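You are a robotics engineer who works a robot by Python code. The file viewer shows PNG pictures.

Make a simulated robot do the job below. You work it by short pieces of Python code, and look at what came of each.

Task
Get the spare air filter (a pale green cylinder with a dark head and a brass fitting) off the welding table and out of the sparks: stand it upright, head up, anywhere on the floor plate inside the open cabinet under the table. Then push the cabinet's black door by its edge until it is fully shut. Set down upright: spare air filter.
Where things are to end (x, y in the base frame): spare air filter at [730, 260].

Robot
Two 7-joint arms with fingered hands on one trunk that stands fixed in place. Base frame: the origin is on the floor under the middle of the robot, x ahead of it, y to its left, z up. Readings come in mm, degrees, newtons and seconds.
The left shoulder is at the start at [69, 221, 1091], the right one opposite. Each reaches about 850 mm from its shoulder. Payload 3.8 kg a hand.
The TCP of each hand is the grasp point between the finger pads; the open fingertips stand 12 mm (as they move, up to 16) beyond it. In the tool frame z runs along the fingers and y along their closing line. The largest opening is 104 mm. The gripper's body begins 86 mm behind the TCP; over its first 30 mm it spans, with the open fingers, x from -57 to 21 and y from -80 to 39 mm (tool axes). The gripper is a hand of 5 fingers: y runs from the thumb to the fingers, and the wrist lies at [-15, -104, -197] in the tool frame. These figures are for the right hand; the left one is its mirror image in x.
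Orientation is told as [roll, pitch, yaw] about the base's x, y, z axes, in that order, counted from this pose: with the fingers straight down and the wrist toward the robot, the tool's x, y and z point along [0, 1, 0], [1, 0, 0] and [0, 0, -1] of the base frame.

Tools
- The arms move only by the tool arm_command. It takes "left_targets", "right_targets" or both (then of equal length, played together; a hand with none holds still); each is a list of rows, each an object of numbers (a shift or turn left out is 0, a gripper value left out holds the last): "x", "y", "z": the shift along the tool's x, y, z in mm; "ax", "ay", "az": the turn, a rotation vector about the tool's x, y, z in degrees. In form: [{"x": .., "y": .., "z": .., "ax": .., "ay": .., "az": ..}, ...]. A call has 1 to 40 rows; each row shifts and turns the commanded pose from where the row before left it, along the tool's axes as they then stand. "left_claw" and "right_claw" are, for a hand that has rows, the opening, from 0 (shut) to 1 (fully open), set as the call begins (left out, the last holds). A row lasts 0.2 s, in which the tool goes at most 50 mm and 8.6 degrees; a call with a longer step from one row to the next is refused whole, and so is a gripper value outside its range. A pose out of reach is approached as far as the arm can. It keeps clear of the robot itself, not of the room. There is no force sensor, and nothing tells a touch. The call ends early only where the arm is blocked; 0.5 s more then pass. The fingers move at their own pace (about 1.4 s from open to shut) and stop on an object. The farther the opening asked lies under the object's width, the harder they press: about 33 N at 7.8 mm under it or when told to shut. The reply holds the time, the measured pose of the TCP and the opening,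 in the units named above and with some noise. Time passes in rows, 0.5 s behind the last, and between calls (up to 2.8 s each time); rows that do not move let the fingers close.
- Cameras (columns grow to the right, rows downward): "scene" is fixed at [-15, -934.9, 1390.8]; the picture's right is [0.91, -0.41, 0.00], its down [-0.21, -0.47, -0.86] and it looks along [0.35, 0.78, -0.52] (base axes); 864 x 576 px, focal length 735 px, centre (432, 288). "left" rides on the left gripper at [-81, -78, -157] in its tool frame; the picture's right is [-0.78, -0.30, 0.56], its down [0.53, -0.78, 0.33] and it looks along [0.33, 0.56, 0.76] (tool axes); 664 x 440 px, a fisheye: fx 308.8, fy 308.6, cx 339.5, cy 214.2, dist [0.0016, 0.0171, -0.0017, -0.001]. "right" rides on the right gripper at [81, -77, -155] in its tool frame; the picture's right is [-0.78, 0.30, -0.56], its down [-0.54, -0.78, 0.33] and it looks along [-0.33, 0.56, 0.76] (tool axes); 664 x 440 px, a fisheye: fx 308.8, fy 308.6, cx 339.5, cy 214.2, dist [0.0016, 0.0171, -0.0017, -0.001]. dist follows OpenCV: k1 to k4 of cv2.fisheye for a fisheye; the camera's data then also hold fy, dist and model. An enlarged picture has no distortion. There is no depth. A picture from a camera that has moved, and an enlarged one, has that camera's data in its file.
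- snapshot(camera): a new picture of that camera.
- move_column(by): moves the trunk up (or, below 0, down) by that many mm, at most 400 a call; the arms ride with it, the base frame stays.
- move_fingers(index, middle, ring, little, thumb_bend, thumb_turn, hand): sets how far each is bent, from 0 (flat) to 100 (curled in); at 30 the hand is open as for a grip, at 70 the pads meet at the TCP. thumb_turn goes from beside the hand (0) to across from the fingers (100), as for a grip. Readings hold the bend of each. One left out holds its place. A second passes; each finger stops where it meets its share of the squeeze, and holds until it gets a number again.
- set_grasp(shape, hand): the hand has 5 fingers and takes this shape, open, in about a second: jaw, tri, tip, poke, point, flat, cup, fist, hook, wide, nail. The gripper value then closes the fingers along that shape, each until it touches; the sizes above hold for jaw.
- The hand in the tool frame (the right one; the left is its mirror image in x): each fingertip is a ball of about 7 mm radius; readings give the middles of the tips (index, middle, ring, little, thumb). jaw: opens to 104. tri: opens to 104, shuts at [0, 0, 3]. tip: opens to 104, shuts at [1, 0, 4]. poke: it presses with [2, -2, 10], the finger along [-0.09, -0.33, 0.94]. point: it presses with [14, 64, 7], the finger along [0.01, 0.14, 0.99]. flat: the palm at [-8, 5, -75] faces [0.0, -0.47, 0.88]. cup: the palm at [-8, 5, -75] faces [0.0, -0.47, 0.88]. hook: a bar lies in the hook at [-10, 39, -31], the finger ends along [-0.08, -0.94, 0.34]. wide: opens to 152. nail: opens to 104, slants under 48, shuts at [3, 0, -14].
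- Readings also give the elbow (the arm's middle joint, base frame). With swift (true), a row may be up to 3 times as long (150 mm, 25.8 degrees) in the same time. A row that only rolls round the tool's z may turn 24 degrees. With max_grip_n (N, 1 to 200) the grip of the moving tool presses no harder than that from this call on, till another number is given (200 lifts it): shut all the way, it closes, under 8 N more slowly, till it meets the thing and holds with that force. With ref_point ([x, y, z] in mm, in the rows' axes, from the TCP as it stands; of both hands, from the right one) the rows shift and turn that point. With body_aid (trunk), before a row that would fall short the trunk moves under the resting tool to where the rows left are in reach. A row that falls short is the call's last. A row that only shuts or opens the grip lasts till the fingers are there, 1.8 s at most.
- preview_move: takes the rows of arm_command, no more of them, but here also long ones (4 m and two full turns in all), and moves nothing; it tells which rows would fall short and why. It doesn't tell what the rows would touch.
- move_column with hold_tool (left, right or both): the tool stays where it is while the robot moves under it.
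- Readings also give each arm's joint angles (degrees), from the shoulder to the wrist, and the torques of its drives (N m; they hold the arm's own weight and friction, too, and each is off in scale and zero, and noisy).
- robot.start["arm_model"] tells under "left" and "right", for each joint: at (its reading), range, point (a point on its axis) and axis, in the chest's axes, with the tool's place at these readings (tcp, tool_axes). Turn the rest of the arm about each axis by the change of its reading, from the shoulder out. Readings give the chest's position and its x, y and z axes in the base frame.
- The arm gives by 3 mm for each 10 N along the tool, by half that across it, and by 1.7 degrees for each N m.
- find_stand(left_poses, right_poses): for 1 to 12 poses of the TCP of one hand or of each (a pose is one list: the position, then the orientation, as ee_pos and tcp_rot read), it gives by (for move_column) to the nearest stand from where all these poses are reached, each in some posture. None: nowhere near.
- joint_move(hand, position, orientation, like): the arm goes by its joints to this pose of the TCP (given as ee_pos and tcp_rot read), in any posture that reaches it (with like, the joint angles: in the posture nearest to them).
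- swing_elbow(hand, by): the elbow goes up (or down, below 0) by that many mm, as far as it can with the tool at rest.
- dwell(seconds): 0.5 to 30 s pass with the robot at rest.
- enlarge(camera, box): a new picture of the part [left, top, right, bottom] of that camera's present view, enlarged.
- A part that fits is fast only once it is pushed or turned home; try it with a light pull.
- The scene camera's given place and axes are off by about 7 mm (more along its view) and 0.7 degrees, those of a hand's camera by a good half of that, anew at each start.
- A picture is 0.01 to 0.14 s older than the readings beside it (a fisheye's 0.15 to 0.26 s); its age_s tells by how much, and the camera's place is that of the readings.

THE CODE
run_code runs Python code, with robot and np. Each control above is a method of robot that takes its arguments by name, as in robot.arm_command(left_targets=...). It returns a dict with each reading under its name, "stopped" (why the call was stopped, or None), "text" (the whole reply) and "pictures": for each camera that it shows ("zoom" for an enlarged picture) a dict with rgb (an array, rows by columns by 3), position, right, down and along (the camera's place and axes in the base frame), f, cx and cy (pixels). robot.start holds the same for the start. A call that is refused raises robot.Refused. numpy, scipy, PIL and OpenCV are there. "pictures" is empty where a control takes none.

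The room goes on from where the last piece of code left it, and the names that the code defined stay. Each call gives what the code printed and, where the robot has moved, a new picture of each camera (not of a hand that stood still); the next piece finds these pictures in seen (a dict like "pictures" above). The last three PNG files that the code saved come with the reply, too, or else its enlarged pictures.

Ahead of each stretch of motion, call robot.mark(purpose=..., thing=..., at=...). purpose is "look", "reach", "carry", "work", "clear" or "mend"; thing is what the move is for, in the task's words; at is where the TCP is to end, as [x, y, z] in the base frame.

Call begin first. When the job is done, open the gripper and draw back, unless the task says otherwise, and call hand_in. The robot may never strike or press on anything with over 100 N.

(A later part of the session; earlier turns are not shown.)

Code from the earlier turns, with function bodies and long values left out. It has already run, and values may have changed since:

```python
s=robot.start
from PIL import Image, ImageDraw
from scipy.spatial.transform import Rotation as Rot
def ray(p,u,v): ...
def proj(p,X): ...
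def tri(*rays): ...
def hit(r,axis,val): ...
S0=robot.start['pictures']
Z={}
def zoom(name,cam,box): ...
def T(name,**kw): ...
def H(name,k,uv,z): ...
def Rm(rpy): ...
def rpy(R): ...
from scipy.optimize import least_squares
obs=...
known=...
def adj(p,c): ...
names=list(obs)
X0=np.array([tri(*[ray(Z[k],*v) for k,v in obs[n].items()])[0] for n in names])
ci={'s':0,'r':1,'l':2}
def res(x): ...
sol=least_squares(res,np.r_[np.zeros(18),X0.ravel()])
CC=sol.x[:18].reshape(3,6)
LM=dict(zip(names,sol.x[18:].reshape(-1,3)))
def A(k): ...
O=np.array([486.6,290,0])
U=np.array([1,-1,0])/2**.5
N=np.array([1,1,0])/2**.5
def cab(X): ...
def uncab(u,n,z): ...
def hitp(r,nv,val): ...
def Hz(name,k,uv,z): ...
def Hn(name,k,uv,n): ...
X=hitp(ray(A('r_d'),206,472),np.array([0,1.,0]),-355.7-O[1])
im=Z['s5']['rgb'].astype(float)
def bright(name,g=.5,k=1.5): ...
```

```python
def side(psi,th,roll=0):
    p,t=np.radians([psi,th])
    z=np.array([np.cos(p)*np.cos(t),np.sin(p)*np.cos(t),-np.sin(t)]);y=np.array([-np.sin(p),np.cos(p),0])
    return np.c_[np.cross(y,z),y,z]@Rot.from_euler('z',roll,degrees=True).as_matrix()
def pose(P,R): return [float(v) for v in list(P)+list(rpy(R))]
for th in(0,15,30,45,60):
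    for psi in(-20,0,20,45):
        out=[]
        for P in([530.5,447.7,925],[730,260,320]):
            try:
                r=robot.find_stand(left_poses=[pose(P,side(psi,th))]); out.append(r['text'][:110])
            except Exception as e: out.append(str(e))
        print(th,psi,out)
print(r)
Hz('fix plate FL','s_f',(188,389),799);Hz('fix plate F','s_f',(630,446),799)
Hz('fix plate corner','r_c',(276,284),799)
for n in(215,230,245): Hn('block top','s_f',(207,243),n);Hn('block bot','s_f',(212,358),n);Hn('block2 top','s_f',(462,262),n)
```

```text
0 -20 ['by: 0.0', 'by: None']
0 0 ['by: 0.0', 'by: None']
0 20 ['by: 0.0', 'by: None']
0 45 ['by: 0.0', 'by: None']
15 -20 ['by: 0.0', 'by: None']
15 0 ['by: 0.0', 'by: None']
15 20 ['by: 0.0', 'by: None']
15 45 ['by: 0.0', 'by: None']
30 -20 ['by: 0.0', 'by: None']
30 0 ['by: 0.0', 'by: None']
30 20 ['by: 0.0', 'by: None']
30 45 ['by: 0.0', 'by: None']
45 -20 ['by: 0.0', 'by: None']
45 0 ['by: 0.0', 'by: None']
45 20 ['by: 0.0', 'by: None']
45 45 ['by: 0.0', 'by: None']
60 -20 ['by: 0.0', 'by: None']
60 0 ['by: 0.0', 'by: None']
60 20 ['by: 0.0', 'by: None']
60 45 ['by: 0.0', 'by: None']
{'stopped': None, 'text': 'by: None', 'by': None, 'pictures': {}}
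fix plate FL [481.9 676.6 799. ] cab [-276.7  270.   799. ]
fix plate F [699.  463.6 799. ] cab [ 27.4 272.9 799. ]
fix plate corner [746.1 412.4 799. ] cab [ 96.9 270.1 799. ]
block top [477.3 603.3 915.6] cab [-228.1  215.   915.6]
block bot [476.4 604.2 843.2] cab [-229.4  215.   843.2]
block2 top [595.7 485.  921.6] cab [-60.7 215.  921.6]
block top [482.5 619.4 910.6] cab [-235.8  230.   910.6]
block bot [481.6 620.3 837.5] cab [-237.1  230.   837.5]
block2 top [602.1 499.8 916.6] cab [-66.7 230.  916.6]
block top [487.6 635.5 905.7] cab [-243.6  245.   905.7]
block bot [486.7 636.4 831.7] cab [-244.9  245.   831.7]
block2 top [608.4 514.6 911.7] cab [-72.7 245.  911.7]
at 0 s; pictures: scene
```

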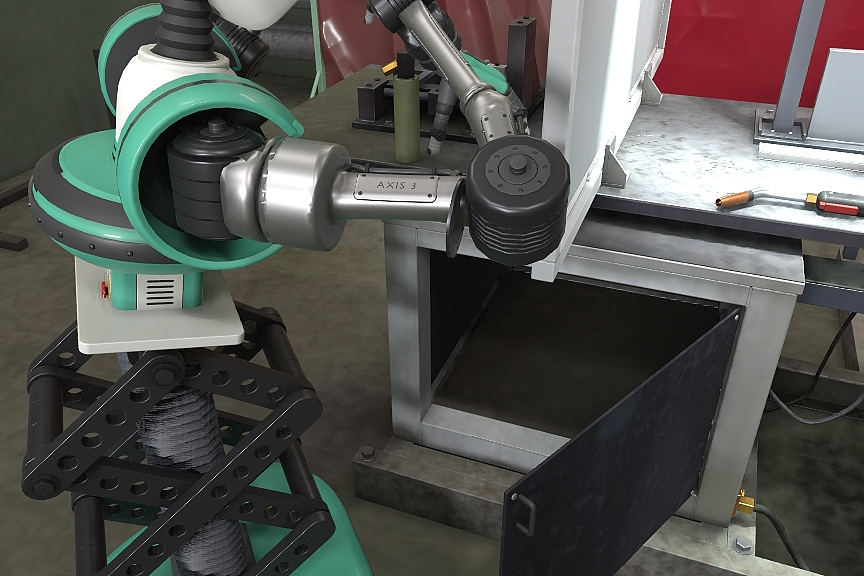

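```python
import time
t0=time.time()
def fs(P,R,hand='left'):
    return robot.find_stand(**{hand+'_poses':[pose(P,R)]})['by']
for z in(340,370,400,430,460,500):
    print(z,[(th,psi,fs([730,260,z],side(psi,th))) for th,psi in[(15,-35),(30,-35),(45,-45),(60,-55),(30,-15),(45,-20)]])
print(time.time()-t0)
print([ (z,fs([730,260,z],Rm([0,0,0]))) for z in (400,450,500)])
```

```text
340 [(15, -35, None), (30, -35, None), (45, -45, None), (60, -55, None), (30, -15, None), (45, -20, None)]
370 [(15, -35, None), (30, -35, None), (45, -45, None), (60, -55, None), (30, -15, None), (45, -20, None)]
400 [(15, -35, None), (30, -35, None), (45, -45, None), (60, -55, None), (30, -15, None), (45, -20, None)]
430 [(15, -35, None), (30, -35, None), (45, -45, None), (60, -55, None), (30, -15, None), (45, -20, None)]
460 [(15, -35, None), (30, -35, None), (45, -45, -100.0), (60, -55, -100.0), (30, -15, None), (45, -20, -100.0)]
500 [(15, -35, -100.0), (30, -35, -100.0), (45, -45, -100.0), (60, -55, -100.0), (30, -15, -100.0), (45, -20, -100.0)]
5.03193998336792
[(400, None), (450, None), (500, -100.0)]
at 0 s; pictures: scene
```

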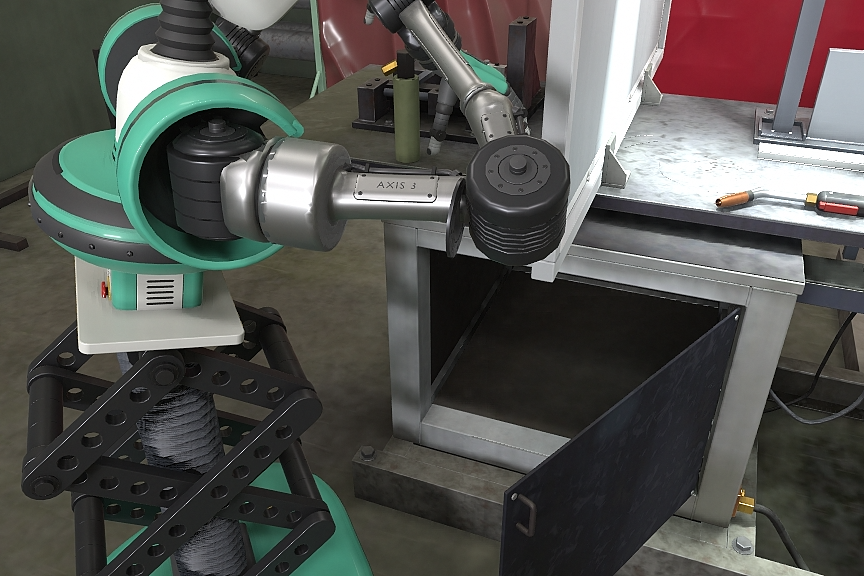

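```python
AM=s['arm_model']
def fk(hand,q,chestP,chestR):
    m=AM[hand];Rr=np.eye(3);t=np.zeros(3);pts=[];axs=[]
    for i in range(7):
        p=np.array(m['point'][i]);a=np.array(m['axis'][i]);a=a/np.linalg.norm(a)
        pts.append(Rr@p+t);axs.append(Rr@a)
        Ri=Rot.from_rotvec(a*np.radians(q[i]-m['at'][i])).as_matrix()
        t=t+Rr@(p-Ri@p);Rr=Rr@Ri
    P=Rr@np.array(m['tcp'])+t;R=Rr@np.array(m['tool_axes']).T
    return chestR@P+chestP,chestR@R,np.array(pts)@chestR.T+chestP,np.array(axs)@chestR.T
cP=np.array(s['chest position']);cR=np.array(s['chest axes']).T
for h in('left','right'):
    P,R,pts,axs=fk(h,s[h+'_joint angles'],cP,cR);print(P,rpy(R));print(pts);print('wrist in tool',R.T@(pts[5]-P),np.round(R.T@axs[6],2).tolist())
def rows_to(P0,R0_,P1,R1,n=1):
    rv=Rot.from_matrix(R0_.T@R1).as_rotvec();out=[];Rc=R0_
    for i in range(n):
        d=Rc.T@(np.array(P1)-P0)/n;a=np.degrees(rv)/n
        out.append(dict(x=float(d[0]),y=float(d[1]),z=float(d[2]),ax=float(a[0]),ay=float(a[1]),az=float(a[2])))
        Rc=Rc@Rot.from_rotvec(rv/n).as_matrix()
    return out
PL=np.array(s['left_ee_pos']);RL=Rm(s['left_tcp_rot'])
for z in(430,400,370,340,300):
    print(z,robot.preview_move(left_targets=rows_to(PL,RL,[730,260,z],side(-40,45)))['text'])
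```

```text
[ 483.3  349.1 1112.4] [ 0. -0.  0.]
[[  69.   151.9 1091.8]
 [  69.   220.9 1091.8]
 [ 105.2  298.4 1072.8]
 [ 208.6  475.8 1050.9]
 [ 275.3  456.  1134.8]
 [ 378.8  363.9 1309.6]
 [ 411.9  364.  1265.8]]
wrist in tool [  15.  -104.4 -197.2] [0.0, -0.6, -0.8]
[ 425.9  -65.4 1026.2] [0.1 0.  0.1]
[[  69.2 -152.3 1091.8]
 [  69.3 -221.3 1091.8]
 [ 137.7 -275.7 1087.9]
 [ 314.3 -382.7 1092.2]
 [ 336.  -286.9 1139.4]
 [ 321.5  -80.8 1223.4]
 [ 354.6  -80.7 1179.5]]
wrist in tool [ -15.  -104.4 -197.2] [0.0, 0.6, 0.8]
430 left hand would fall short: row 1 (row 1: the arm is stretched; short by 105.0 mm and 10.0 degrees; the last pose is in reach with the trunk moved by -150.0 mm; with body_aid the robot looks for a place from which the rows are in reach)
left fingertips at the last pose, as now bent (base frame): [[772.0, 300.0, 434.0], [764.0, 308.0, 421.0], [753.0, 319.0, 412.0], [733.0, 332.0, 415.0], [693.0, 214.0, 430.0]]
400 left hand would fall short: row 1 (row 1: the arm is stretched; short by 128.0 mm and 11.0 degrees; the last pose is in reach with the trunk moved by -150.0 mm; with body_aid the robot looks for a place from which the rows are in reach)
left fingertips at the last pose, as now bent (base frame): [[772.0, 300.0, 404.0], [764.0, 308.0, 391.0], [753.0, 319.0, 382.0], [733.0, 332.0, 385.0], [693.0, 214.0, 400.0]]
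370 left hand would fall short: row 1 (row 1: the arm is stretched; short by 153.0 mm and 13.0 degrees; the last pose is in reach with the trunk moved by -150.0 mm; with body_aid the robot looks for a place from which the rows are in reach)
left fingertips at the last pose, as now bent (base frame): [[772.0, 300.0, 374.0], [764.0, 308.0, 361.0], [753.0, 319.0, 352.0], [733.0, 332.0, 355.0], [693.0, 214.0, 370.0]]
340 left hand would fall short: row 1 (row 1: the arm is stretched; short by 178.0 mm and 15.0 degrees; the last pose is in reach with the trunk moved by -150.0 mm; with body_aid the robot looks for a place from which the rows are in reach)
left fingertips at the last pose, as now bent (base frame): [[772.0, 300.0, 344.0], [764.0, 308.0, 331.0], [753.0, 319.0, 322.0], [733.0, 332.0, 325.0], [693.0, 214.0, 340.0]]
300 left hand would fall short: row 1 (row 1: the arm is stretched; short by 211.0 mm and 17.0 degrees; no clear posture reaches the last pose from here; with body_aid the robot looks for a place from which the rows are in reach)
left fingertips at the last pose, as now bent (base frame): [[772.0, 300.0, 304.0], [764.0, 308.0, 291.0], [753.0, 319.0, 282.0], [733.0, 332.0, 285.0], [693.0, 214.0, 300.0]]
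at 0 s; pictures: scene
```

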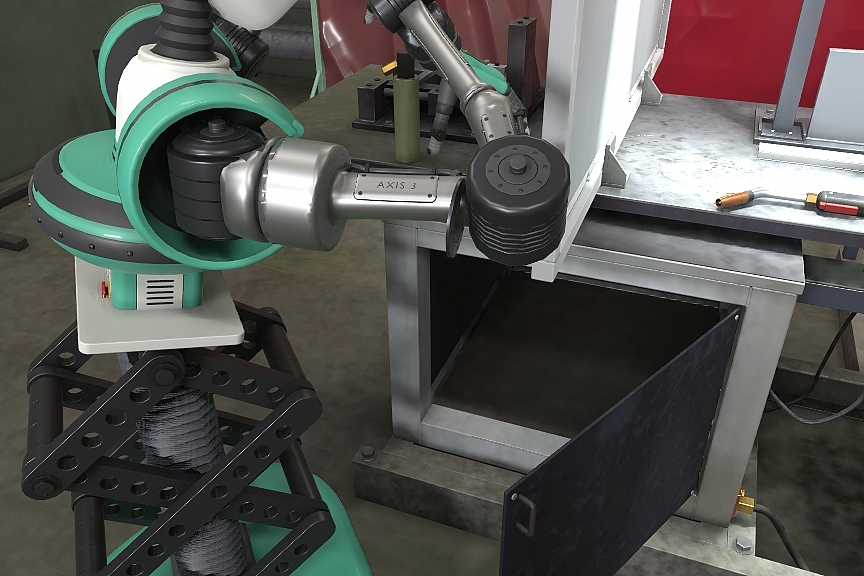

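```python
import re
def aim(d):
    # orientation with wrist->TCP along d (thumb-up side grasp family)
    d=d/np.linalg.norm(d);w=np.array([-15,104.4,197.2]);w/=np.linalg.norm(w)
    dn=np.array([0,0,-1.]);e1=dn-(dn@d)*d;e1/=np.linalg.norm(e1)
    f1=np.array([1.,0,0]);f1=f1-(f1@w)*w;f1/=np.linalg.norm(f1)
    return np.c_[d,e1,np.cross(d,e1)]@np.c_[w,f1,np.cross(w,f1)].T
def pv(P,R):
    t=robot.preview_move(left_targets=rows_to(PL,RL,P,R))['text']
    m=re.search(r'trunk moved by (-?[\d.]+)',t)
    if m: return float(m.group(1))
    if 'no clear' in t: return None
    return t[:60]
S=np.array([130,221,950.])
for el in(-80,-60,-45,-30,-15):
    d=np.array([np.cos(np.radians(el)),0.1,np.sin(np.radians(el))]);d/=np.linalg.norm(d)
    print(el,[(L,pv(S+L*d,aim(d))) for L in range(760,920,15)])
```

```text
-80 [(760, -100.0), (775, -100.0), (790, -150.0), (805, -150.0), (820, -150.0), (835, -150.0), (850, -150.0), (865, -150.0), (880, -150.0), (895, -150.0), (910, None)]
-60 [(760, -100.0), (775, -100.0), (790, -150.0), (805, -150.0), (820, -150.0), (835, -150.0), (850, -150.0), (865, -150.0), (880, -150.0), (895, None), (910, None)]
-45 [(760, -100.0), (775, -100.0), (790, -150.0), (805, -150.0), (820, -150.0), (835, -150.0), (850, -150.0), (865, -150.0), (880, -150.0), (895, None), (910, None)]
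-30 [(760, -100.0), (775, -100.0), (790, -150.0), (805, -150.0), (820, -150.0), (835, -150.0), (850, -150.0), (865, -150.0), (880, None), (895, None), (910, None)]
-15 [(760, -100.0), (775, -100.0), (790, -150.0), (805, -150.0), (820, -150.0), (835, -150.0), (850, -150.0), (865, -150.0), (880, None), (895, None), (910, None)]
at 0 s; pictures: scene
```

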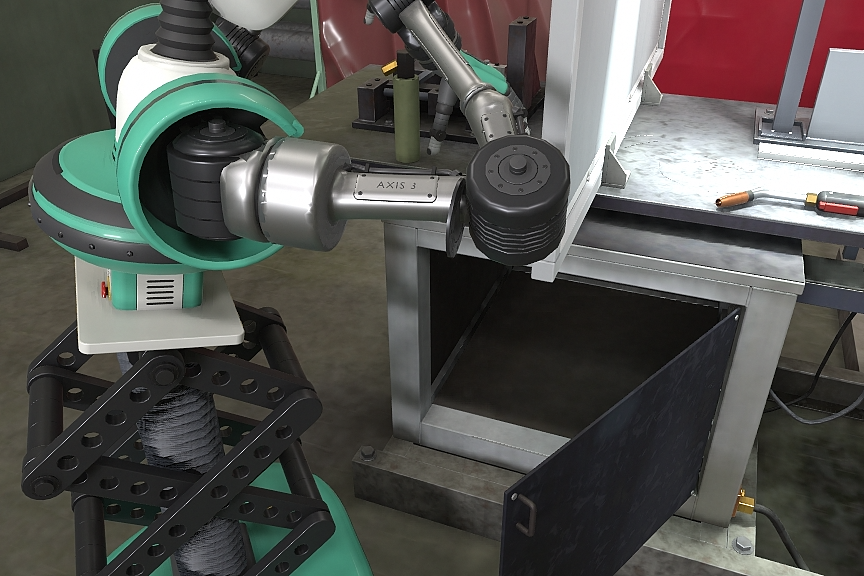

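```python
def lev(P,R):
    v=pv(P,R)
    if v is None: return -999
    if isinstance(v,str): return 0
    return v
out={}
for target in(0,-50,-100,-150):
    pts=[]
    for el in(-75,-50,-25):
        d=np.array([np.cos(np.radians(el)),0.05,np.sin(np.radians(el))]);d/=np.linalg.norm(d)
        lo,hi=600,960
        for i in range(8):
            m=(lo+hi)/2
            if lev(S+m*d,aim(d))>=target: lo=m
            else: hi=m
        pts.append(S+lo*d)
    pts=np.array(pts)
    f=least_squares(lambda x:np.linalg.norm(pts-np.array([x[0],221,x[1]]),axis=1)-846,[100,950])
    print(target,pts.round().tolist(),f.x,f.fun)
```

```text
0 [[311.0, 256.0, 276.0], [580.0, 256.0, 413.0], [786.0, 257.0, 644.0]] [  65.7 1084.9] [-0.3  0.6 -0.3]
-50 [[315.0, 257.0, 261.0], [589.0, 257.0, 403.0], [790.0, 257.0, 642.0]] [  60.6 1065.9] [-1.5  2.8 -1.5]
-100 [[332.0, 260.0, 196.0], [630.0, 260.0, 354.0], [836.0, 260.0, 621.0]] [  83.6 1002.5] [-1.4  2.5 -1.4]
-150 [[362.0, 266.0, 85.0], [702.0, 265.0, 268.0], [923.0, 265.0, 580.0]] [140.8 900.1] [-0.2  0.3 -0.2]
at 0 s; pictures: scene
```

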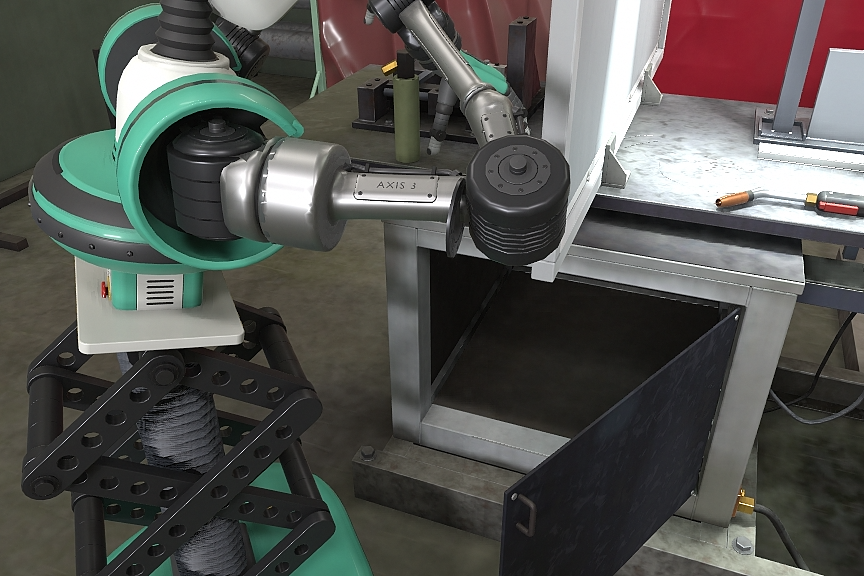

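```python
from scipy.interpolate import CubicSpline, PchipInterpolator
from scipy.spatial.transform import RotationSpline, Slerp
def path(way,n=None,vmax=42,wmax=7.5,ease=True):
    # way: list of (P,R); smooth curve, eased; returns list of poses
    Ps=np.array([w[0] for w in way],float);Rs=Rot.from_matrix([w[1] for w in way])
    seg=[max(np.linalg.norm(Ps[i+1]-Ps[i])/vmax,np.degrees((Rs[i].inv()*Rs[i+1]).magnitude())/wmax,1e-3) for i in range(len(way)-1)]
    t=np.r_[0,np.cumsum(seg)]
    cs=PchipInterpolator(t,Ps) if len(way)>2 else (lambda x: Ps[0]+np.outer(x/t[-1],Ps[1]-Ps[0]))
    rs=RotationSpline(t,Rs) if len(way)>2 else Slerp(t,Rs)
    tt=np.linspace(0,t[-1],600);PP=cs(tt);RR=rs(tt)
    ds=np.maximum(np.linalg.norm(np.diff(PP,axis=0),axis=1)/vmax,np.degrees((RR[:-1].inv()*RR[1:]).magnitude())/wmax)
    sc=np.r_[0,np.cumsum(ds+1e-9)]
    if n is None: n=int(np.ceil(sc[-1]))+(2 if ease else 0)
    w=np.ones(n)
    if ease and n>=4: w[0]=w[-1]=.35;w[1]=w[-2]=.75
    q=np.r_[0,np.cumsum(w)]/w.sum()*sc[-1]
    ti=np.clip(np.interp(q,sc,tt),0,t[-1])
    return list(zip(cs(ti),rs(ti).as_matrix()))
def rows(ps):
    out=[]
    for (P0,Ra),(P1,Rb) in zip(ps[:-1],ps[1:]): out+=rows_to(P0,Ra,P1,Rb)
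    return out
def cur(r,h): return np.array(r[h+'_ee_pos']),Rm(r[h+'_tcp_rot'])
def sideR(psi,th): return side(psi,th,180)
def show(r):
    print(r['stopped']);print(r['text'])
# door plane
HG=uncab(619,3,0);FE=np.array([337.7,-355.7,0]);dd=(FE-HG)/np.linalg.norm(FE-HG);nn=np.array([dd[1],-dd[0],0])
print('door len',np.linalg.norm(FE-HG),'dir',np.degrees(np.arctan2(dd[1],dd[0])),'push dir',nn)
for nm,uv in[('h top',(390,238)),('h bot',(381,362)),('bolt',(365,240))]:
    o,d=ray(A('s_h'),*uv);X=o+d*((FE-8*nn-o)@nn)/(d@nn);print(nm,X,(FE-X)@dd)
for uv in[(326,218),(335,226)]: Hz('door corner','s_h',uv,664.4)
Sr=adj(S0['right'],CC[1]);Sl=adj(S0['left'],CC[2])
for uv in[(208,425),(190,392),(130,355),(85,337)]: print('base',hit(ray(Sr,*uv),2,150))
F=np.array([530.6,447.8,1008.]);RG=side(-45,45)
preL=F-85*RG[:,2]
pl=path([cur(s,'left'),(preL,RG)]);print(len(pl),preL)
print(robot.preview_move(left_targets=rows(pl)+rows_to(preL,RG,F,RG))['text'])
RP=sideR(122,30);PP0=FE-25*dd-110*nn+[0,0,680];print(PP0)
PR,RR0=cur(s,'right')
mid=Slerp([0,1],Rot.from_matrix([RR0,RP]))
pr=path([(PR,RR0),([385,-250,960],mid(.4).as_matrix()),([390,-420,820],mid(.8).as_matrix()),(PP0,RP)]);print(len(pr))
print(robot.preview_move(right_targets=rows(pr))['text'])
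```

```text
door len 625.0944560303352 dir -160.35783505710813 push dir [-0.3  0.9  0. ]
h top [ 361.  -355.9  646.1] 21.916707133977937
h bot [ 361.6 -355.7  588.9] 22.542565002802263
bolt [ 349.3 -360.   654.6] 9.491374838754153
door corner [ 337.9 -355.1  664.4] cab [ 351.  -561.3  664.4]
door corner [ 338.9 -359.1  664.4] cab [ 354.5 -563.4  664.4]
base [ 134.9 -274.5  150. ]
base [ 216.2 -179.8  150. ]
base [236.  37. 150.]
base [210.4 185.3 150. ]
12 [ 488.1  490.3 1068.1]
every row is in reach
left fingertips at the last pose, as now bent (base frame): [[576.0, 484.0, 1012.0], [568.0, 493.0, 999.0], [559.0, 504.0, 990.0], [540.0, 519.0, 993.0], [489.0, 405.0, 1008.0]]
[ 398.2 -450.9  680. ]
17
right hand would fall short: row 9, 10, 11, 12, 13, 14, 15, 16 (row 9: joint 1, 7 at its end (1 is at the shoulder); short by 39.0 mm and 4.0 degrees; the last pose is in reach with the trunk moved by -100.0 mm; with body_aid the robot looks for a place from which the rows are in reach)
right fingertips at the last pose, as now bent (base frame): [[444.0, -416.0, 683.0], [449.0, -422.0, 668.0], [456.0, -432.0, 655.0], [467.0, -454.0, 652.0], [347.0, -482.0, 679.0]]
at 0 s; pictures: scene
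```

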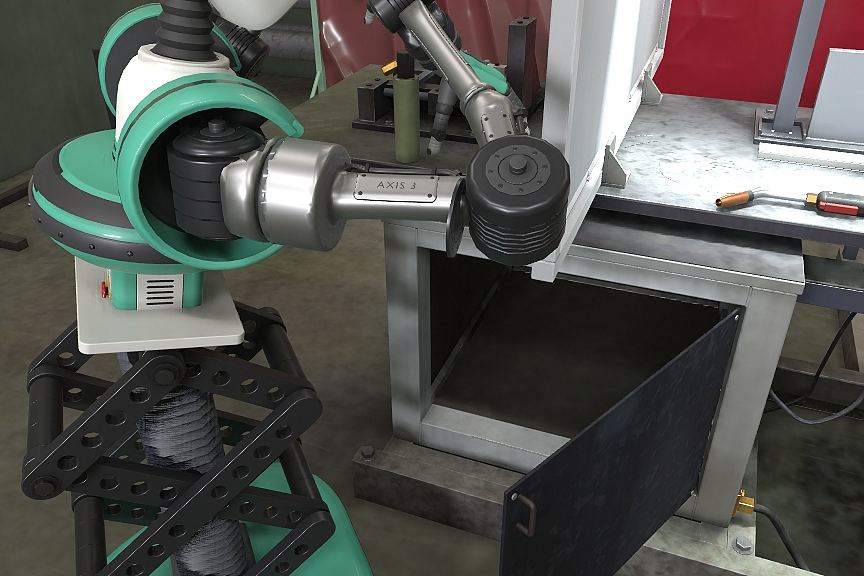

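```python
def chest(phi,sh):
    R=Rot.from_euler('y',phi,degrees=True).as_matrix()
    return np.array([sh[0],0,sh[1]])-R@np.array([39.6,0,0.2]),R
def ik(hand,P,R,q0,ch,it=60,pull=0.0):
    q=np.array(q0,float);rg=np.array(AM[hand]['range'])
    for i in range(it):
        p,r,pts,axs=fk(hand,q,*ch)
        e=np.r_[P-p,200*Rot.from_matrix(R@r.T).as_rotvec()]
        J=np.vstack([np.cross(axs,p-pts).T,200*axs.T])
        Ji=J.T@np.linalg.inv(J@J.T+25*np.eye(6))
        dq=Ji@e
        if pull and i<it-8:
            x=(q-rg.mean(1))/(np.diff(rg).ravel()/2)
            dq+=(np.eye(7)-Ji@J)@(-pull*x**5)
        dq=np.degrees(dq);dq*=min(1,10/max(abs(dq).max(),1e-9))
        q=np.clip(q+dq,rg[:,0],rg[:,1])
        if np.linalg.norm(e)<.2 and (not pull or i>=it-8): break
    p,r,pts,axs=fk(hand,q,*ch)
    return q,np.linalg.norm(np.r_[P-p,200*Rot.from_matrix(R@r.T).as_rotvec()]),pts
def follow(hand,ps,q0,ch,verbose=True,step=1):
    q=q0
    for i,(P,R) in enumerate(ps):
        q,e,pts=ik(hand,P,R,q,ch,it=16,pull=.1)
        if verbose and (i%step==0 or i==len(ps)-1): print(i,P.round(),q.round(),round(e,1),'el',pts[3].round(),'wr',pts[5].round())
    return q
ch0=(cP,cR)
q=follow('right',pr,s['right_joint angles'],ch0,step=2)
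print()
qL=follow('left',pl+[(F,RG)],s['left_joint angles'],ch0,step=3)
```

```text
0 [ 426.  -66. 1027.] [ 107.   42.  -69.  130. -109.  103.  -98.] 0.0 el [ 303. -395. 1125.] wr [ 322.  -81. 1224.]
2 [ 413. -107. 1017.] [ 112.   58.  -73.  137. -102.   91. -103.] 0.0 el [ 244. -454. 1130.] wr [ 315. -144. 1215.]
4 [ 393. -180.  992.] [ 104.   86.  -71.  142.  -91.   71. -123.] 0.0 el [ 116. -511. 1103.] wr [ 308. -256. 1185.]
6 [ 385. -253.  959.] [  98.  105.  -77.  136.  -73.   57. -155.] 0.0 el [  24. -511. 1102.] wr [ 317. -366. 1139.]
8 [ 386. -322.  918.] [ 114.  108. -102.  120.  -59.   61. -172.] 33.0 el [   9. -508. 1072.] wr [ 335. -466. 1082.]
10 [ 388. -385.  869.] [ 147.  108. -137.   99.  -54.   74. -172.] 94.7 el [  33. -505. 1025.] wr [ 358. -556. 1012.]
12 [ 391. -427.  801.] [ 170.  112. -147.   72.  -49.   90. -172.] 187.2 el [  57. -498.  994.] wr [ 330. -681.  995.]
14 [ 395. -448.  724.] [ 170.  120. -147.   40.  -59.  107. -172.] 306.5 el [  43. -482.  960.] wr [ 173. -766.  858.]
16 [ 398. -451.  680.] [ 170.  134. -147.   41.  -88.  110. -172.] 372.7 el [  21. -443.  906.] wr [ 133. -708.  746.]

0 [ 484.  349. 1110.] [  78.   68.  -22.  110.   75. -105.   28.] 0.0 el [ 189.  488. 1069.] wr [ 379.  364. 1308.]
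3 [ 485.  381. 1101.] [ 74.  86. -26. 111.  85. -86.  37.] 0.0 el [ 112.  511. 1099.] wr [ 363.  409. 1286.]
6 [ 486.  427. 1087.] [ 69. 106. -36. 112.  98. -60.  47.] 0.0 el [  29.  507. 1145.] wr [ 339.  465. 1251.]
9 [ 488.  473. 1073.] [ 76. 113. -51. 112. 101. -46.  57.] 0.0 el [  -8.  498. 1151.] wr [ 316.  509. 1212.]
12 [ 531.  448. 1008.] [ 72. 107. -58. 115.  82. -35.  79.] 0.0 el [  23.  507. 1137.] wr [ 351.  480. 1137.]
at 0 s; pictures: none, as the robot has not moved
```

```python
def doorpose(ang,off,psi,th,roll,z=520,rad=600):
    a=np.radians(ang);d=np.array([np.cos(a),np.sin(a),0]);n=np.array([d[1],-d[0],0])
    return HG+rad*d-off*n+[0,0,z],side(psi,th,roll)
chL=chest(70,(144,907))
def margin(hand,q):
    rg=np.array(AM[hand]['range']);return np.minimum(q-rg[:,0],rg[:,1]-q).min()
res_=[]
for th in(35,55):
  for roll in(90,135,180,225):
    for ps0,ps1 in((109,45),(80,45),(70,70)):
        P1,R1=doorpose(199.6,110,ps0,th,roll,z=700)
        mid=Slerp([0,1],Rot.from_matrix([RR0,R1]))
        pp=path([(PR,RR0),([385,-250,960],mid(.4).as_matrix()),([390,-420,820],mid(.8).as_matrix()),(P1,R1)])
        q=np.array(s['right_joint angles']);em=0;mm=99
        for P,R in pp:
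            q,e,pts=ik('right',P,R,q,ch0,it=12,pull=.1);em=max(em,e);mm=min(mm,margin('right',q))
            if em>10:break
        qa=q.copy()
        if em<10:
          for f in np.linspace(0,1,6):
            q,e,pts=ik('right',P1-[0,0,180*f],R1,q,chest(12+58*f,(69+75*f,1092-185*f)),it=12,pull=.1);em=max(em,e);mm=min(mm,margin('right',q))
          qb=q.copy()
          for f in np.linspace(0,1,12):
            P,R=doorpose(199.6-64.6*f,15,ps0+(ps1-ps0)*f,th,roll)
            q,e,pts=ik('right',P,R,q,chL,it=12,pull=.1);em=max(em,e);mm=min(mm,margin('right',q))
          print(th,roll,ps0,ps1,'err',round(em),'marg',round(mm),qa.round(),qb.round(),q.round(),'el',pts[3].round())
        else: print(th,roll,ps0,ps1,'no')
```

```text
35 90 109 45 no
35 90 80 45 no
35 90 70 70 no
35 135 109 45 no
35 135 80 45 no
35 135 70 70 no
35 180 109 45 no
35 180 80 45 no
35 180 70 70 no
35 225 109 45 no
35 225 80 45 no
35 225 70 70 no
55 90 109 45 no
55 90 80 45 no
55 90 70 70 no
55 135 109 45 no
55 135 80 45 no
55 135 70 70 no
55 180 109 45 no
55 180 80 45 no
55 180 70 70 no
55 225 109 45 err 114 marg 0 [  76.   95.  -99.   97.  -68.   35. -162.] [ 111.  107.  -86.  107.  -56.   26. -172.] [ 130.  -23.  -99.   51. -138.   93.    7.] el [365. -80. 774.]
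55 225 80 45 no
55 225 70 70 no
at 0 s; pictures: none, as the robot has not moved
```

```python
def trial(th,roll,ps0,ps1,roll1=None,phi=70,verbose=False):
    roll1=roll if roll1 is None else roll1
    P1,R1=doorpose(199.6,110,ps0,th,roll,z=700)
    mid=Slerp([0,1],Rot.from_matrix([RR0,R1]))
    pp=path([(PR,RR0),([385,-250,960],mid(.4).as_matrix()),([390,-420,820],mid(.8).as_matrix()),(P1,R1)])
    q=np.array(s['right_joint angles']);em=0;mm=99
    for P,R in pp:
        q,e,pts=ik('right',P,R,q,ch0,it=12,pull=.1);em=max(em,e);mm=min(mm,margin('right',q))
        if em>10: print(th,roll,ps0,ps1,'no',q.round());return
    qa=q.copy()
    for f in np.linspace(0,1,6):
        q,e,pts=ik('right',P1-[0,0,180*f],R1,q,chest(12+(phi-12)*f,(69+75*f,1092-185*f)),it=12,pull=.1);em=max(em,e);mm=min(mm,margin('right',q))
    qb=q.copy()
    for f in np.linspace(0,1,14):
        P,R=doorpose(199.6-64.6*f,15,ps0+(ps1-ps0)*f,th,roll+(roll1-roll)*f)
        q,e,pts=ik('right',P,R,q,chest(phi,(144,907)),it=12,pull=.1);em=max(em,e);mm=min(mm,margin('right',q))
        if verbose: print('   ',P.round(),q.round(),pts[3].round(),pts[5].round())
    print(th,roll,ps0,ps1,'err',round(em),'marg',round(mm),qa.round(),qb.round(),q.round(),'el',pts[3].round())
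for th in(10,30):
  for roll in(240,270,300):
    for ps0,ps1 in((109,45),(90,65)):
        trial(th,roll,ps0,ps1)
```

```text
10 240 109 45 err 61 marg 0 [  59.   67.  -85.   43.  -30.   84. -172.] [  79.   80.  -49.   63.  -34.   78. -172.] [ 111.  -11.  -98.   78.   -7.  -73. -137.] el [ 326. -137.  693.]
10 240 90 65 err 84 marg 0 [  65.   80. -102.   63.  -12.   64. -168.] [  83.   92.  -69.   76.   -7.   60. -172.] [ 125.   -2. -106.   86.    5.  -56. -142.] el [ 376. -181.  732.]
10 270 109 45 err 67 marg 0 [  66.   63.  -86.   40.  -49.   93. -143.] [  98.   79.  -62.   64.  -52.   86. -140.] [ 121.   -5. -100.   85. -164.   58.   65.] el [ 365. -169.  721.]
10 270 90 65 err 0 marg 1 [  63.   76.  -91.   57.  -35.   77. -131.] [  87.   88.  -62.   73.  -34.   71. -134.] [  93.   -2.  -67.   87. -162.   54.    3.] el [ 268. -185.  644.]
10 300 109 45 err 1322 marg 0 [  71.   41.  -96.    6.  -58.  113. -131.] [  28.  -23. -134.    2. -101.  110. -172.] [ 164.  -23.   11.   12.   19.  112. -169.] el [ 413. -112.  954.]
10 300 90 65 err 0 marg 9 [  67.   61.  -92.   37.  -45.  100. -108.] [ 103.   78.  -70.   62.  -49.   93. -105.] [ 107.    4.  -75.   82. -123.   43.   14.] el [ 329. -213.  679.]
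30 240 109 45 err 458 marg 0 [  69.   83.  -93.   73.  -45.   59. -163.] [  91.   96.  -67.   87.  -37.   52. -171.] [ -64.  147.   88.  108.   16. -111. -145.] el [ 331. -355.  725.]
30 240 90 65 err 381 marg 0 [  74.   92. -102.   85.  -42.   44. -149.] [ 100.  103.  -81.   96.  -28.   37. -163.] [ -59.  147.   87.  106.   21.  -90. -162.] el [ 345. -355.  740.]
30 270 109 45 err 0 marg 0 [  70.   79.  -88.   73.  -65.   72. -125.] [  94.   93.  -61.   88.  -62.   65. -126.] [ 116.  -12.  -84.   76. -150.   75.   41.] el [ 347. -131.  715.]
30 270 90 65 err 5 marg 0 [  71.   86.  -92.   81.  -61.   62. -109.] [  92.  100.  -66.   94.  -53.   53. -115.] [ 116.   -8.  -81.   78. -142.   71.   16.] el [ 352. -154.  711.]
30 300 109 45 err 0 marg 9 [  77.   69.  -94.   61.  -70.   91. -100.] [109.  83. -68.  81. -74.  88. -96.] [ 115.   -5.  -79.   79. -137.   62.   54.] el [ 350. -164.  706.]
30 300 90 65 err 0 marg 8 [ 74.  75. -92.  67. -63.  84. -86.] [100.  89. -65.  84. -63.  79. -85.] [ 117.   -5.  -77.   74. -120.   64.   25.] el [ 359. -167.  715.]
at 0 s; pictures: none, as the robot has not moved
```

```python
trial(30,290,100,55,verbose=True)
P1,R1=doorpose(199.6,110,100,30,290,z=700)
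mid=Slerp([0,1],Rot.from_matrix([RR0,R1]))
pr=path([(PR,RR0),([385,-250,950],mid(.4).as_matrix()),([385,-415,820],mid(.8).as_matrix()),(P1,R1)],vmax=46)
pl=path([cur(s,'left'),(preL,RG)],n=len(pr)-1)
print(len(pr),P1,rpy(R1))
print(robot.preview_move(left_targets=rows(pl),right_targets=rows(pr))['text'])
follow('right',pr,s['right_joint angles'],ch0,step=2)
# clearance of right hand box from partition post
box=np.array([[x,y,z] for x in(-58,24) for y in(-68,74) for z in(-129,11)]+[[81,-77,-155]])
print([round(float(((box@R.T+P)[:,0]).max())) for P,R in pr])
```

```text
[ 366. -361.  520.] [ 97.  96. -66. 107. -69.  65. -86.] [ 154. -514.  914.] [ 408. -475.  708.]
    [ 350. -312.  520.] [ 95.  97. -67. 117. -72.  58. -75.] [ 150. -514.  922.] [ 385. -428.  708.]
    [ 337. -261.  520.] [ 94.  97. -67. 126. -79.  53. -62.] [ 152. -514.  919.] [ 365. -379.  708.]
    [ 330. -210.  520.] [ 92.  93. -67. 132. -88.  50. -47.] [ 159. -514.  901.] [ 350. -329.  708.]
    [ 326. -158.  520.] [  92.   86.  -67.  137. -100.   51.  -30.] [ 172. -511.  869.] [ 340. -278.  708.]
    [ 328. -106.  520.] [  92.   77.  -67.  139. -111.   55.  -13.] [ 189. -499.  824.] [ 334. -227.  708.]
    [333. -54. 520.] [  92.   65.  -68.  138. -121.   61.    0.] [ 210. -474.  773.] [ 332. -175.  708.]
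    [343.  -3. 520.] [  94.   53.  -70.  135. -128.   66.   10.] [ 233. -436.  728.] [ 335. -124.  708.]
    [358.  47. 520.] [  96.   41.  -72.  130. -133.   71.   18.] [ 257. -391.  696.] [342. -73. 708.]
    [377.  96. 520.] [  99.   30.  -74.  123. -136.   73.   24.] [ 281. -343.  677.] [354. -23. 708.]
    [400. 142. 520.] [ 103.   20.  -76.  114. -138.   74.   29.] [ 303. -295.  672.] [370.  25. 708.]
    [427. 187. 520.] [ 107.   11.  -77.  104. -138.   72.   33.] [ 324. -250.  676.] [390.  71. 708.]
    [457. 229. 520.] [ 111.    2.  -78.   92. -137.   70.   35.] [ 341. -205.  690.] [413. 116. 708.]
    [492. 268. 520.] [ 115.   -7.  -79.   77. -135.   66.   36.] [ 353. -159.  710.] [441. 158. 708.]
30 290 100 55 err 0 marg 5 [  74.   76.  -91.   69.  -67.   82. -100.] [ 100.   90.  -63.   86.  -67.   76. -100.] [ 115.   -7.  -79.   77. -135.   66.   36.] el [ 353. -159.  710.]
18 [ 398.1 -450.5  700. ] [ -30.6   54.5 -116.1]
every row is in reach
left fingertips at the last pose, as now bent (base frame): [[533.0, 527.0, 1072.0], [526.0, 536.0, 1059.0], [516.0, 547.0, 1050.0], [497.0, 562.0, 1053.0], [447.0, 448.0, 1068.0]]
right fingertips at the last pose, as now bent (base frame): [[389.0, -479.0, 649.0], [372.0, -479.0, 653.0], [357.0, -482.0, 660.0], [346.0, -497.0, 676.0], [413.0, -418.0, 747.0]]
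0 [ 426.  -66. 1027.] [ 107.   42.  -69.  130. -109.  103.  -98.] 0.0 el [ 303. -395. 1125.] wr [ 322.  -81. 1224.]
2 [ 415. -100. 1017.] [ 116.   51.  -78.  133. -100.   98.  -93.] 0.0 el [ 267. -430. 1149.] wr [ 324. -114. 1220.]
4 [ 397. -162.  993.] [118.  65. -82. 136. -93.  96. -90.] 0.0 el [ 212. -474. 1137.] wr [ 332. -175. 1207.]
6 [ 387. -222.  965.] [114.  78. -84. 135. -90.  95. -91.] 0.0 el [ 157. -500. 1114.] wr [ 347. -241. 1184.]
8 [ 385. -281.  933.] [108.  87. -84. 129. -88.  94. -93.] 0.0 el [ 114. -511. 1100.] wr [ 370. -311. 1154.]
10 [ 385. -342.  895.] [100.  92. -84. 120. -86.  92. -96.] 0.0 el [  88. -514. 1094.] wr [ 392. -389. 1114.]
12 [ 385. -395.  849.] [ 92.  93. -85. 107. -82.  89. -98.] 0.0 el [  86. -514. 1091.] wr [ 409. -462. 1061.]
14 [ 387. -429.  789.] [ 83.  88. -87.  92. -76.  86. -98.] 0.0 el [ 107. -512. 1081.] wr [ 423. -518.  990.]
16 [ 396. -448.  716.] [  74.   78.  -89.   74.  -69.   82. -100.] 0.0 el [ 148. -501. 1051.] wr [ 438. -558.  906.]
17 [ 398. -450.  700.] [  72.   76.  -88.   69.  -68.   82. -100.] 0.0 el [ 157. -497. 1042.] wr [ 440. -564.  888.]
[500, 500, 500, 499, 497, 495, 494, 492, 490, 487, 481, 482, 491, 498, 505, 512, 517, 518]
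at 0 s; pictures: scene
```

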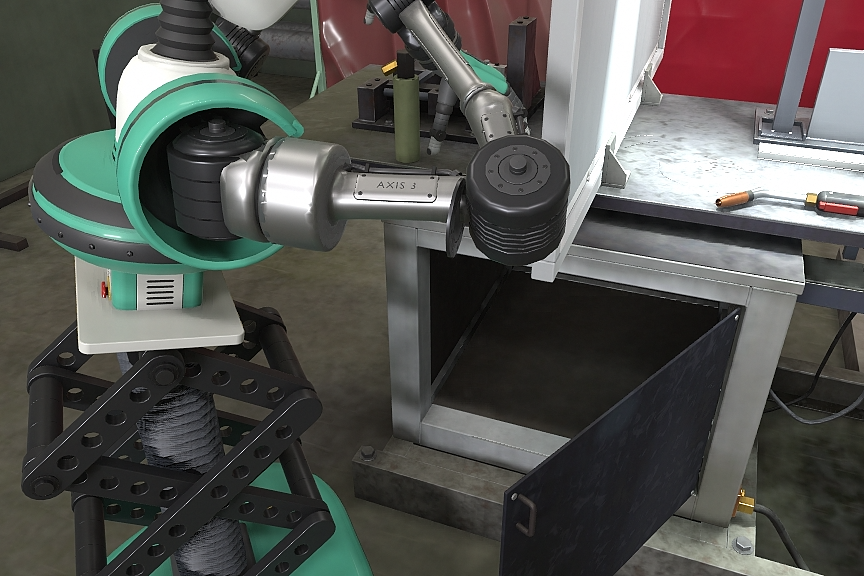

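```python
pr=path([(PR,RR0),([368,-235,960],mid(.38).as_matrix()),([380,-415,820],mid(.8).as_matrix()),(P1,R1)],vmax=46)
pl=path([cur(s,'left'),(preL,RG)],n=len(pr)-1)
pvw=robot.preview_move(left_targets=rows(pl),right_targets=rows(pr))['text'];print(pvw[:200])
assert pvw.startswith('every')
robot.mark(purpose='reach',thing='spare air filter',at=[float(v) for v in F])
r=robot.arm_command(left_targets=rows(pl),right_targets=rows(pr),left_claw=0.85,right_claw=0.0)
show(r)
```

```text
every row is in reach
left fingertips at the last pose, as now bent (base frame): [[533.0, 527.0, 1072.0], [526.0, 536.0, 1059.0], [516.0, 547.0, 1050.0], [497.0, 562.0, 1053.0], [447.0, 448.0, 1068.0
None
time_s: 3.9
left_ee_pos: [487.1, 491.8, 1070.3]
left_tcp_rot: [-45.1, -0.1, 45.0]
left_grip_width: 89.1
left_shape: jaw
left_bend: [36.0, 36.0, 36.0, 36.0, 35.0, 98.0]
left_fingertips: [[-6.5, 51.5, 4.4], [10.2, 51.0, 3.8], [26.4, 51.8, -0.1], [43.4, 52.3, -16.4], [-0.4, -52.0, 2.2]]
left_joint angles: [22.2, 51.9, 42.8, 111.4, 61.2, -91.1, 53.9]
left_joint torques: [6.67, 11.43, 3.52, 3.19, 0.01, 0.88, -0.15]
left_elbow: [121.0, 459.0, 935.1]
right_ee_pos: [397.5, -451.1, 700.6]
right_tcp_rot: [-30.3, 54.7, -115.5]
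right_grip_width: 0.0
right_shape: jaw
right_bend: [69.0, 71.0, 71.0, 71.0, 70.0, 100.0]
right_fingertips: [[5.9, 4.2, 5.4], [-11.0, 3.0, 3.7], [-27.4, 4.1, 0.1], [-42.6, 6.1, -11.9], [0.5, -8.1, 3.8]]
right_joint angles: [66.0, 75.6, -80.7, 68.9, -69.7, 83.2, -100.1]
right_joint torques: [9.79, 8.49, 5.1, -0.73, 0.2, 0.2, 0.16]
right_elbow: [153.0, -498.2, 1038.7]
left joints allow a turn about the tool's z of: [140.0, -70.0]
right joints allow a turn about the tool's z of: [40.0, -60.0]
trunk travel left (down, up): [-175.0, 281.0]
chest position: [29.0, -0.7, 1100.1]
chest axes: [[0.9789, -0.0001, -0.2045], [0.0001, 1.0, 0.0001], [0.2045, -0.0001, 0.9789]]
at 4 s; pictures: scene, right, left
```

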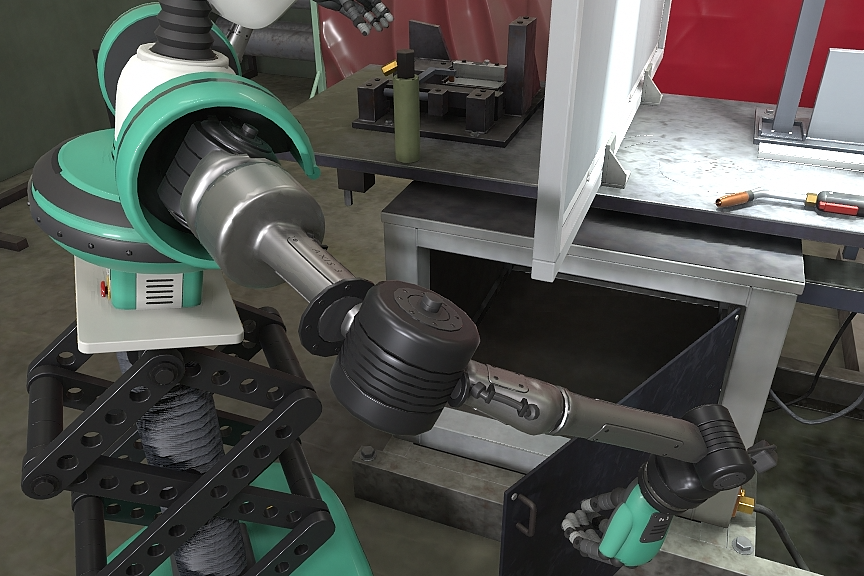

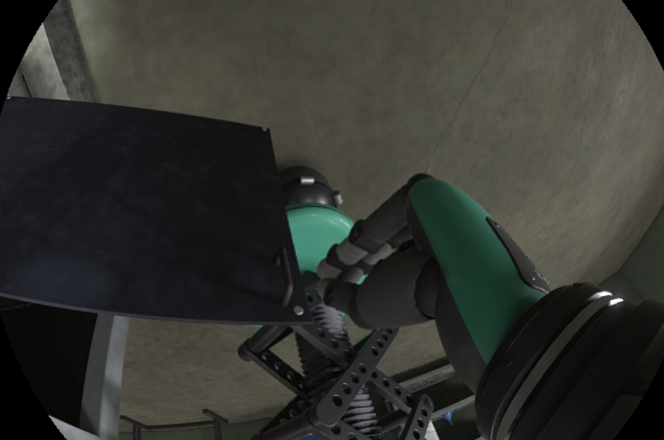

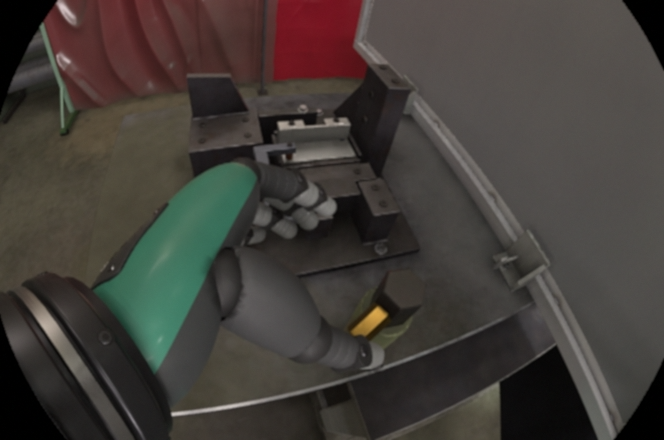

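```python
last=r
zoom('l_h','left',[335,255,445,365]);bright('l_h',.6,1.5)
zoom('s_h2','scene',[320,0,464,96]);bright('s_h2',.7,1.3)
for k in('l_h','s_h2'):
    print(k,[proj(A(k),[530.6,447.8,z]) for z in(1022.6,972)])
P,R=cur(r,'left')
for t in r['left_fingertips']: print(proj(A('s_h2'),P+R@np.array(t)),proj(A('l_h'),P+R@np.array(t)))
```

```text
l_h [array([345.8, 142.1]), array([259. , 266.5])]
s_h2 [array([511. , 309.3]), array([514.8, 462.9])]
[420.  109.7] [ -45.9 -270.2]
[387.8 142.5] [-137.4 -203.7]
[351.9 165.4] [-240.3 -156. ]
[290.2 161.5] [-410.6 -129.8]
[271.  183.4] [172.6 527.3]
at 4 s; pictures: l_h.png, s_h2.png
```

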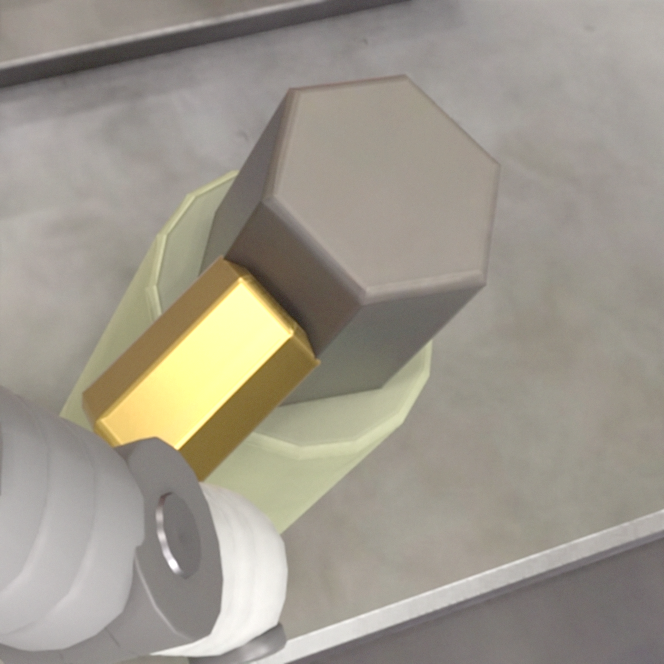

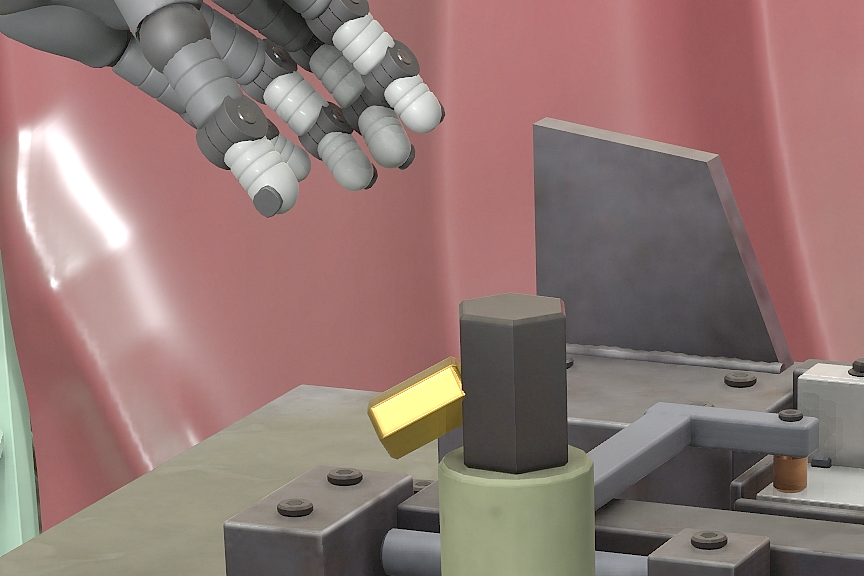

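```python
def adj(p,c):
    B=np.c_[p['right'],p['down'],p['along']]
    q=dict(p);Bn=B@Rot.from_rotvec(np.radians(c[3:6])).as_matrix()
    q['position']=np.array(p['position'])+B@c[:3]
    q['right'],q['down'],q['along']=Bn.T
    return q
obs['fhead']=dict(s_h2=(513,308),l_h=(384,185))
obs['fbrass']=dict(s_h2=(368,408),l_h=(97,425))
known+= [('s_h2',uv,P+R@np.array(r['left_fingertips'][i])) for i,uv in[(0,(420,111)),(1,(388,146)),(2,(352,168)),(4,(273,188))]]
def BA():
    global names,CC,LM
    names=list(obs)
    X0=np.array([tri(*[ray(Z[k],*v) for k,v in obs[n].items()])[0] for n in names])
    def res2(x):
        D=dict(zip(names,x[18:].reshape(-1,3)))
        return np.r_[res(x),(D['fhead'][:2]-D['ftop'][:2])/1.5]
    sol=least_squares(res2,np.r_[np.zeros(18),X0.ravel()])
    CC=sol.x[:18].reshape(3,6);print(np.round(CC,2).tolist(),sol.cost)
    LM=dict(zip(names,sol.x[18:].reshape(-1,3)))
    for n in names: print(n,LM[n],cab(LM[n]))
    print(np.round(sol.fun,1))
BA()
V=np.array([hit(ray(A('l_h'),*uv),2,LM['fhead'][2]-.5) for uv in[(290,90),(405,74),(500,164),(484,283),(363,302),(264,199)]])
c=V.mean(0);print(c,np.linalg.norm(V-c,axis=1),np.degrees(np.arctan2((V-c)[:,1],(V-c)[:,0])))
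print('raw left only',np.mean([hit(ray(Z['l_h'],*uv),2,1022) for uv in[(290,90),(405,74),(500,164),(484,283),(363,302),(264,199)]],0))
```

```text
[[-0.07, 0.49, 2.85, -0.5, -0.59, -0.01], [0.38, -2.56, -6.17, 0.12, 0.2, -0.16], [1.14, -3.24, 3.06, 0.17, 0.3, 0.1]] 14.432216058711036
bolt [357.6 313.8 138.6] [-108.1  -74.4  138.6]
baseF [316.3 312.7 121. ] [-136.5 -104.3  121. ]
baseB [354.4 351.2 121.1] [-136.7  -50.2  121.1]
notch [394.6 313.2 121.1] [-81.4 -48.6 121.1]
openTL [485.8 287.9 674.2] [  0.9  -2.1 674.2]
weldtop [481.2 284.3 718.5] [  0.2  -7.8 718.5]
openBL [486.7 289.4 198.3] [  0.5  -0.4 198.3]
sillB [537.4 340.3 198. ] [  0.4  71.5 198. ]
captop [430.5 347.9 729. ] [-80.6   1.3 729. ]
door [ 337.7 -355.5  665.2] [ 351.2 -561.7  665.2]
part [516.3 -97.7 802.1] [ 295.1 -253.2  802.1]
fbot [529.1 444.4 801.6] [-79.1 139.2 801.6]
ftop [529.2 444.3 975.6] [-79.  139.3 975.6]
fhead [ 529.2  443.5 1024.9] [ -78.4  138.6 1024.9]
fbrass [486.7 465.3 992.3] [-123.9  124.1  992.3]
[ 0.1  0.1 -0.4 -0.2  0.2 -0.1  0.6 -0.2 -0.1  0.2  0.2  0.7 -0.3  0.1
 -0.  -0.1 -0.  -0.4 -0.   0.2 -0.  -0.2 -0.1  0.   0.6  0.5 -0.9 -0.8
 -0.2  0.   0.1 -0.1 -0.6  0.1  1.5  0.6 -0.3 -0.4  0.7  0.4 -0.3  0.5
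 -0.1 -0.6  0.2 -0.  -0.3  0.3 -0.3  0.   0.6 -0.3  0.   0.6 -0.1  0.
 -0.  -0.1 -0.3 -0.8  1.  -0.3 -0.2  0.1 -0.2 -0.2  0.7 -0.3 -0.2  0.2
 -0.3 -0.8  0.2  0.7  0.  -0.5  0.1  0.4 -0.  -0.2  0.   0.1 -0.5 -0.5
 -0.   0.1  0.6 -1.1 -1.3 -0.   0.1 -0.9 -2.1  0.4  0.7 -0.5  0.4 -1.1
  1.   0.6  1.   0.3 -0.1 -0.1  0.3 -0.6 -1.  -0.1  0.  -0.  -0.6]
[ 529.9  443.3 1024.4] [19.7 19.9 19.8 19.9 19.8 19.7] [  69.9    9.3  -49.9 -111.4 -170.2  129.1]
raw left only [ 525.7  442.8 1022. ]
at 4 s; pictures: none, as the robot has not moved
```

```python
RG=side(-50.5,45);fw=np.array([np.cos(np.radians(-50.5)),np.sin(np.radians(-50.5)),0])
F=np.array([529.5,443.5,1011.])-2*fw
ps=path([cur(last,'left'),(F,RG)],vmax=28)
print(len(ps),F)
robot.mark(purpose='reach',thing='spare air filter',at=[float(v) for v in F])
last=robot.arm_command(left_targets=rows(ps),left_claw=0.6)
show(last)
zoom('l_h2','left',[280,200,420,340]);bright('l_h2',.6,1.5)
zoom('s_h3','scene',[330,10,474,106]);bright('s_h3',.7,1.3)
```

```text
7 [ 528.2  445.  1011. ]
None
time_s: 5.8
left_ee_pos: [529.4, 442.2, 1008.0]
left_tcp_rot: [-44.8, 0.0, 39.4]
left_grip_width: 62.0
left_shape: jaw
left_bend: [46.0, 46.0, 46.0, 46.0, 46.0, 99.0]
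left_fingertips: [[-5.4, 38.6, 4.2], [11.2, 38.7, 4.3], [27.2, 38.8, 0.3], [42.3, 41.0, -12.3], [0.1, -39.2, 3.8]]
left_joint angles: [20.7, 46.5, 32.9, 112.2, 58.1, -82.6, 52.1]
left_joint torques: [7.22, 9.68, 4.38, 3.87, 0.08, 0.84, -0.12]
left_elbow: [125.3, 443.7, 907.9]
right_ee_pos: [397.7, -451.0, 700.5]
right_tcp_rot: [-30.0, 54.5, -115.2]
right_grip_width: 0.0
right_shape: jaw
right_bend: [72.0, 72.0, 71.0, 71.0, 80.0, 100.0]
right_fingertips: [[6.2, -1.6, 2.8], [-13.8, 0.7, 2.4], [-27.4, 4.1, 0.1], [-43.0, 5.0, -11.6], [-2.6, 8.8, -2.5]]
right_joint angles: [66.0, 75.6, -80.7, 69.1, -69.8, 83.0, -100.0]
right_joint torques: [9.71, 7.92, 5.24, -1.08, 0.28, 0.27, 0.14]
right_elbow: [153.0, -498.2, 1038.7]
left joints allow a turn about the tool's z of: [140.0, -150.0]
trunk travel left (down, up): [-175.0, 281.0]
chest position: [29.0, -0.6, 1100.0]
chest axes: [[0.9788, 0.0, -0.2046], [0.0, 1.0, 0.0], [0.2046, 0.0, 0.9788]]
at 6 s; pictures: scene, left, l_h2.png, s_h3.png
```

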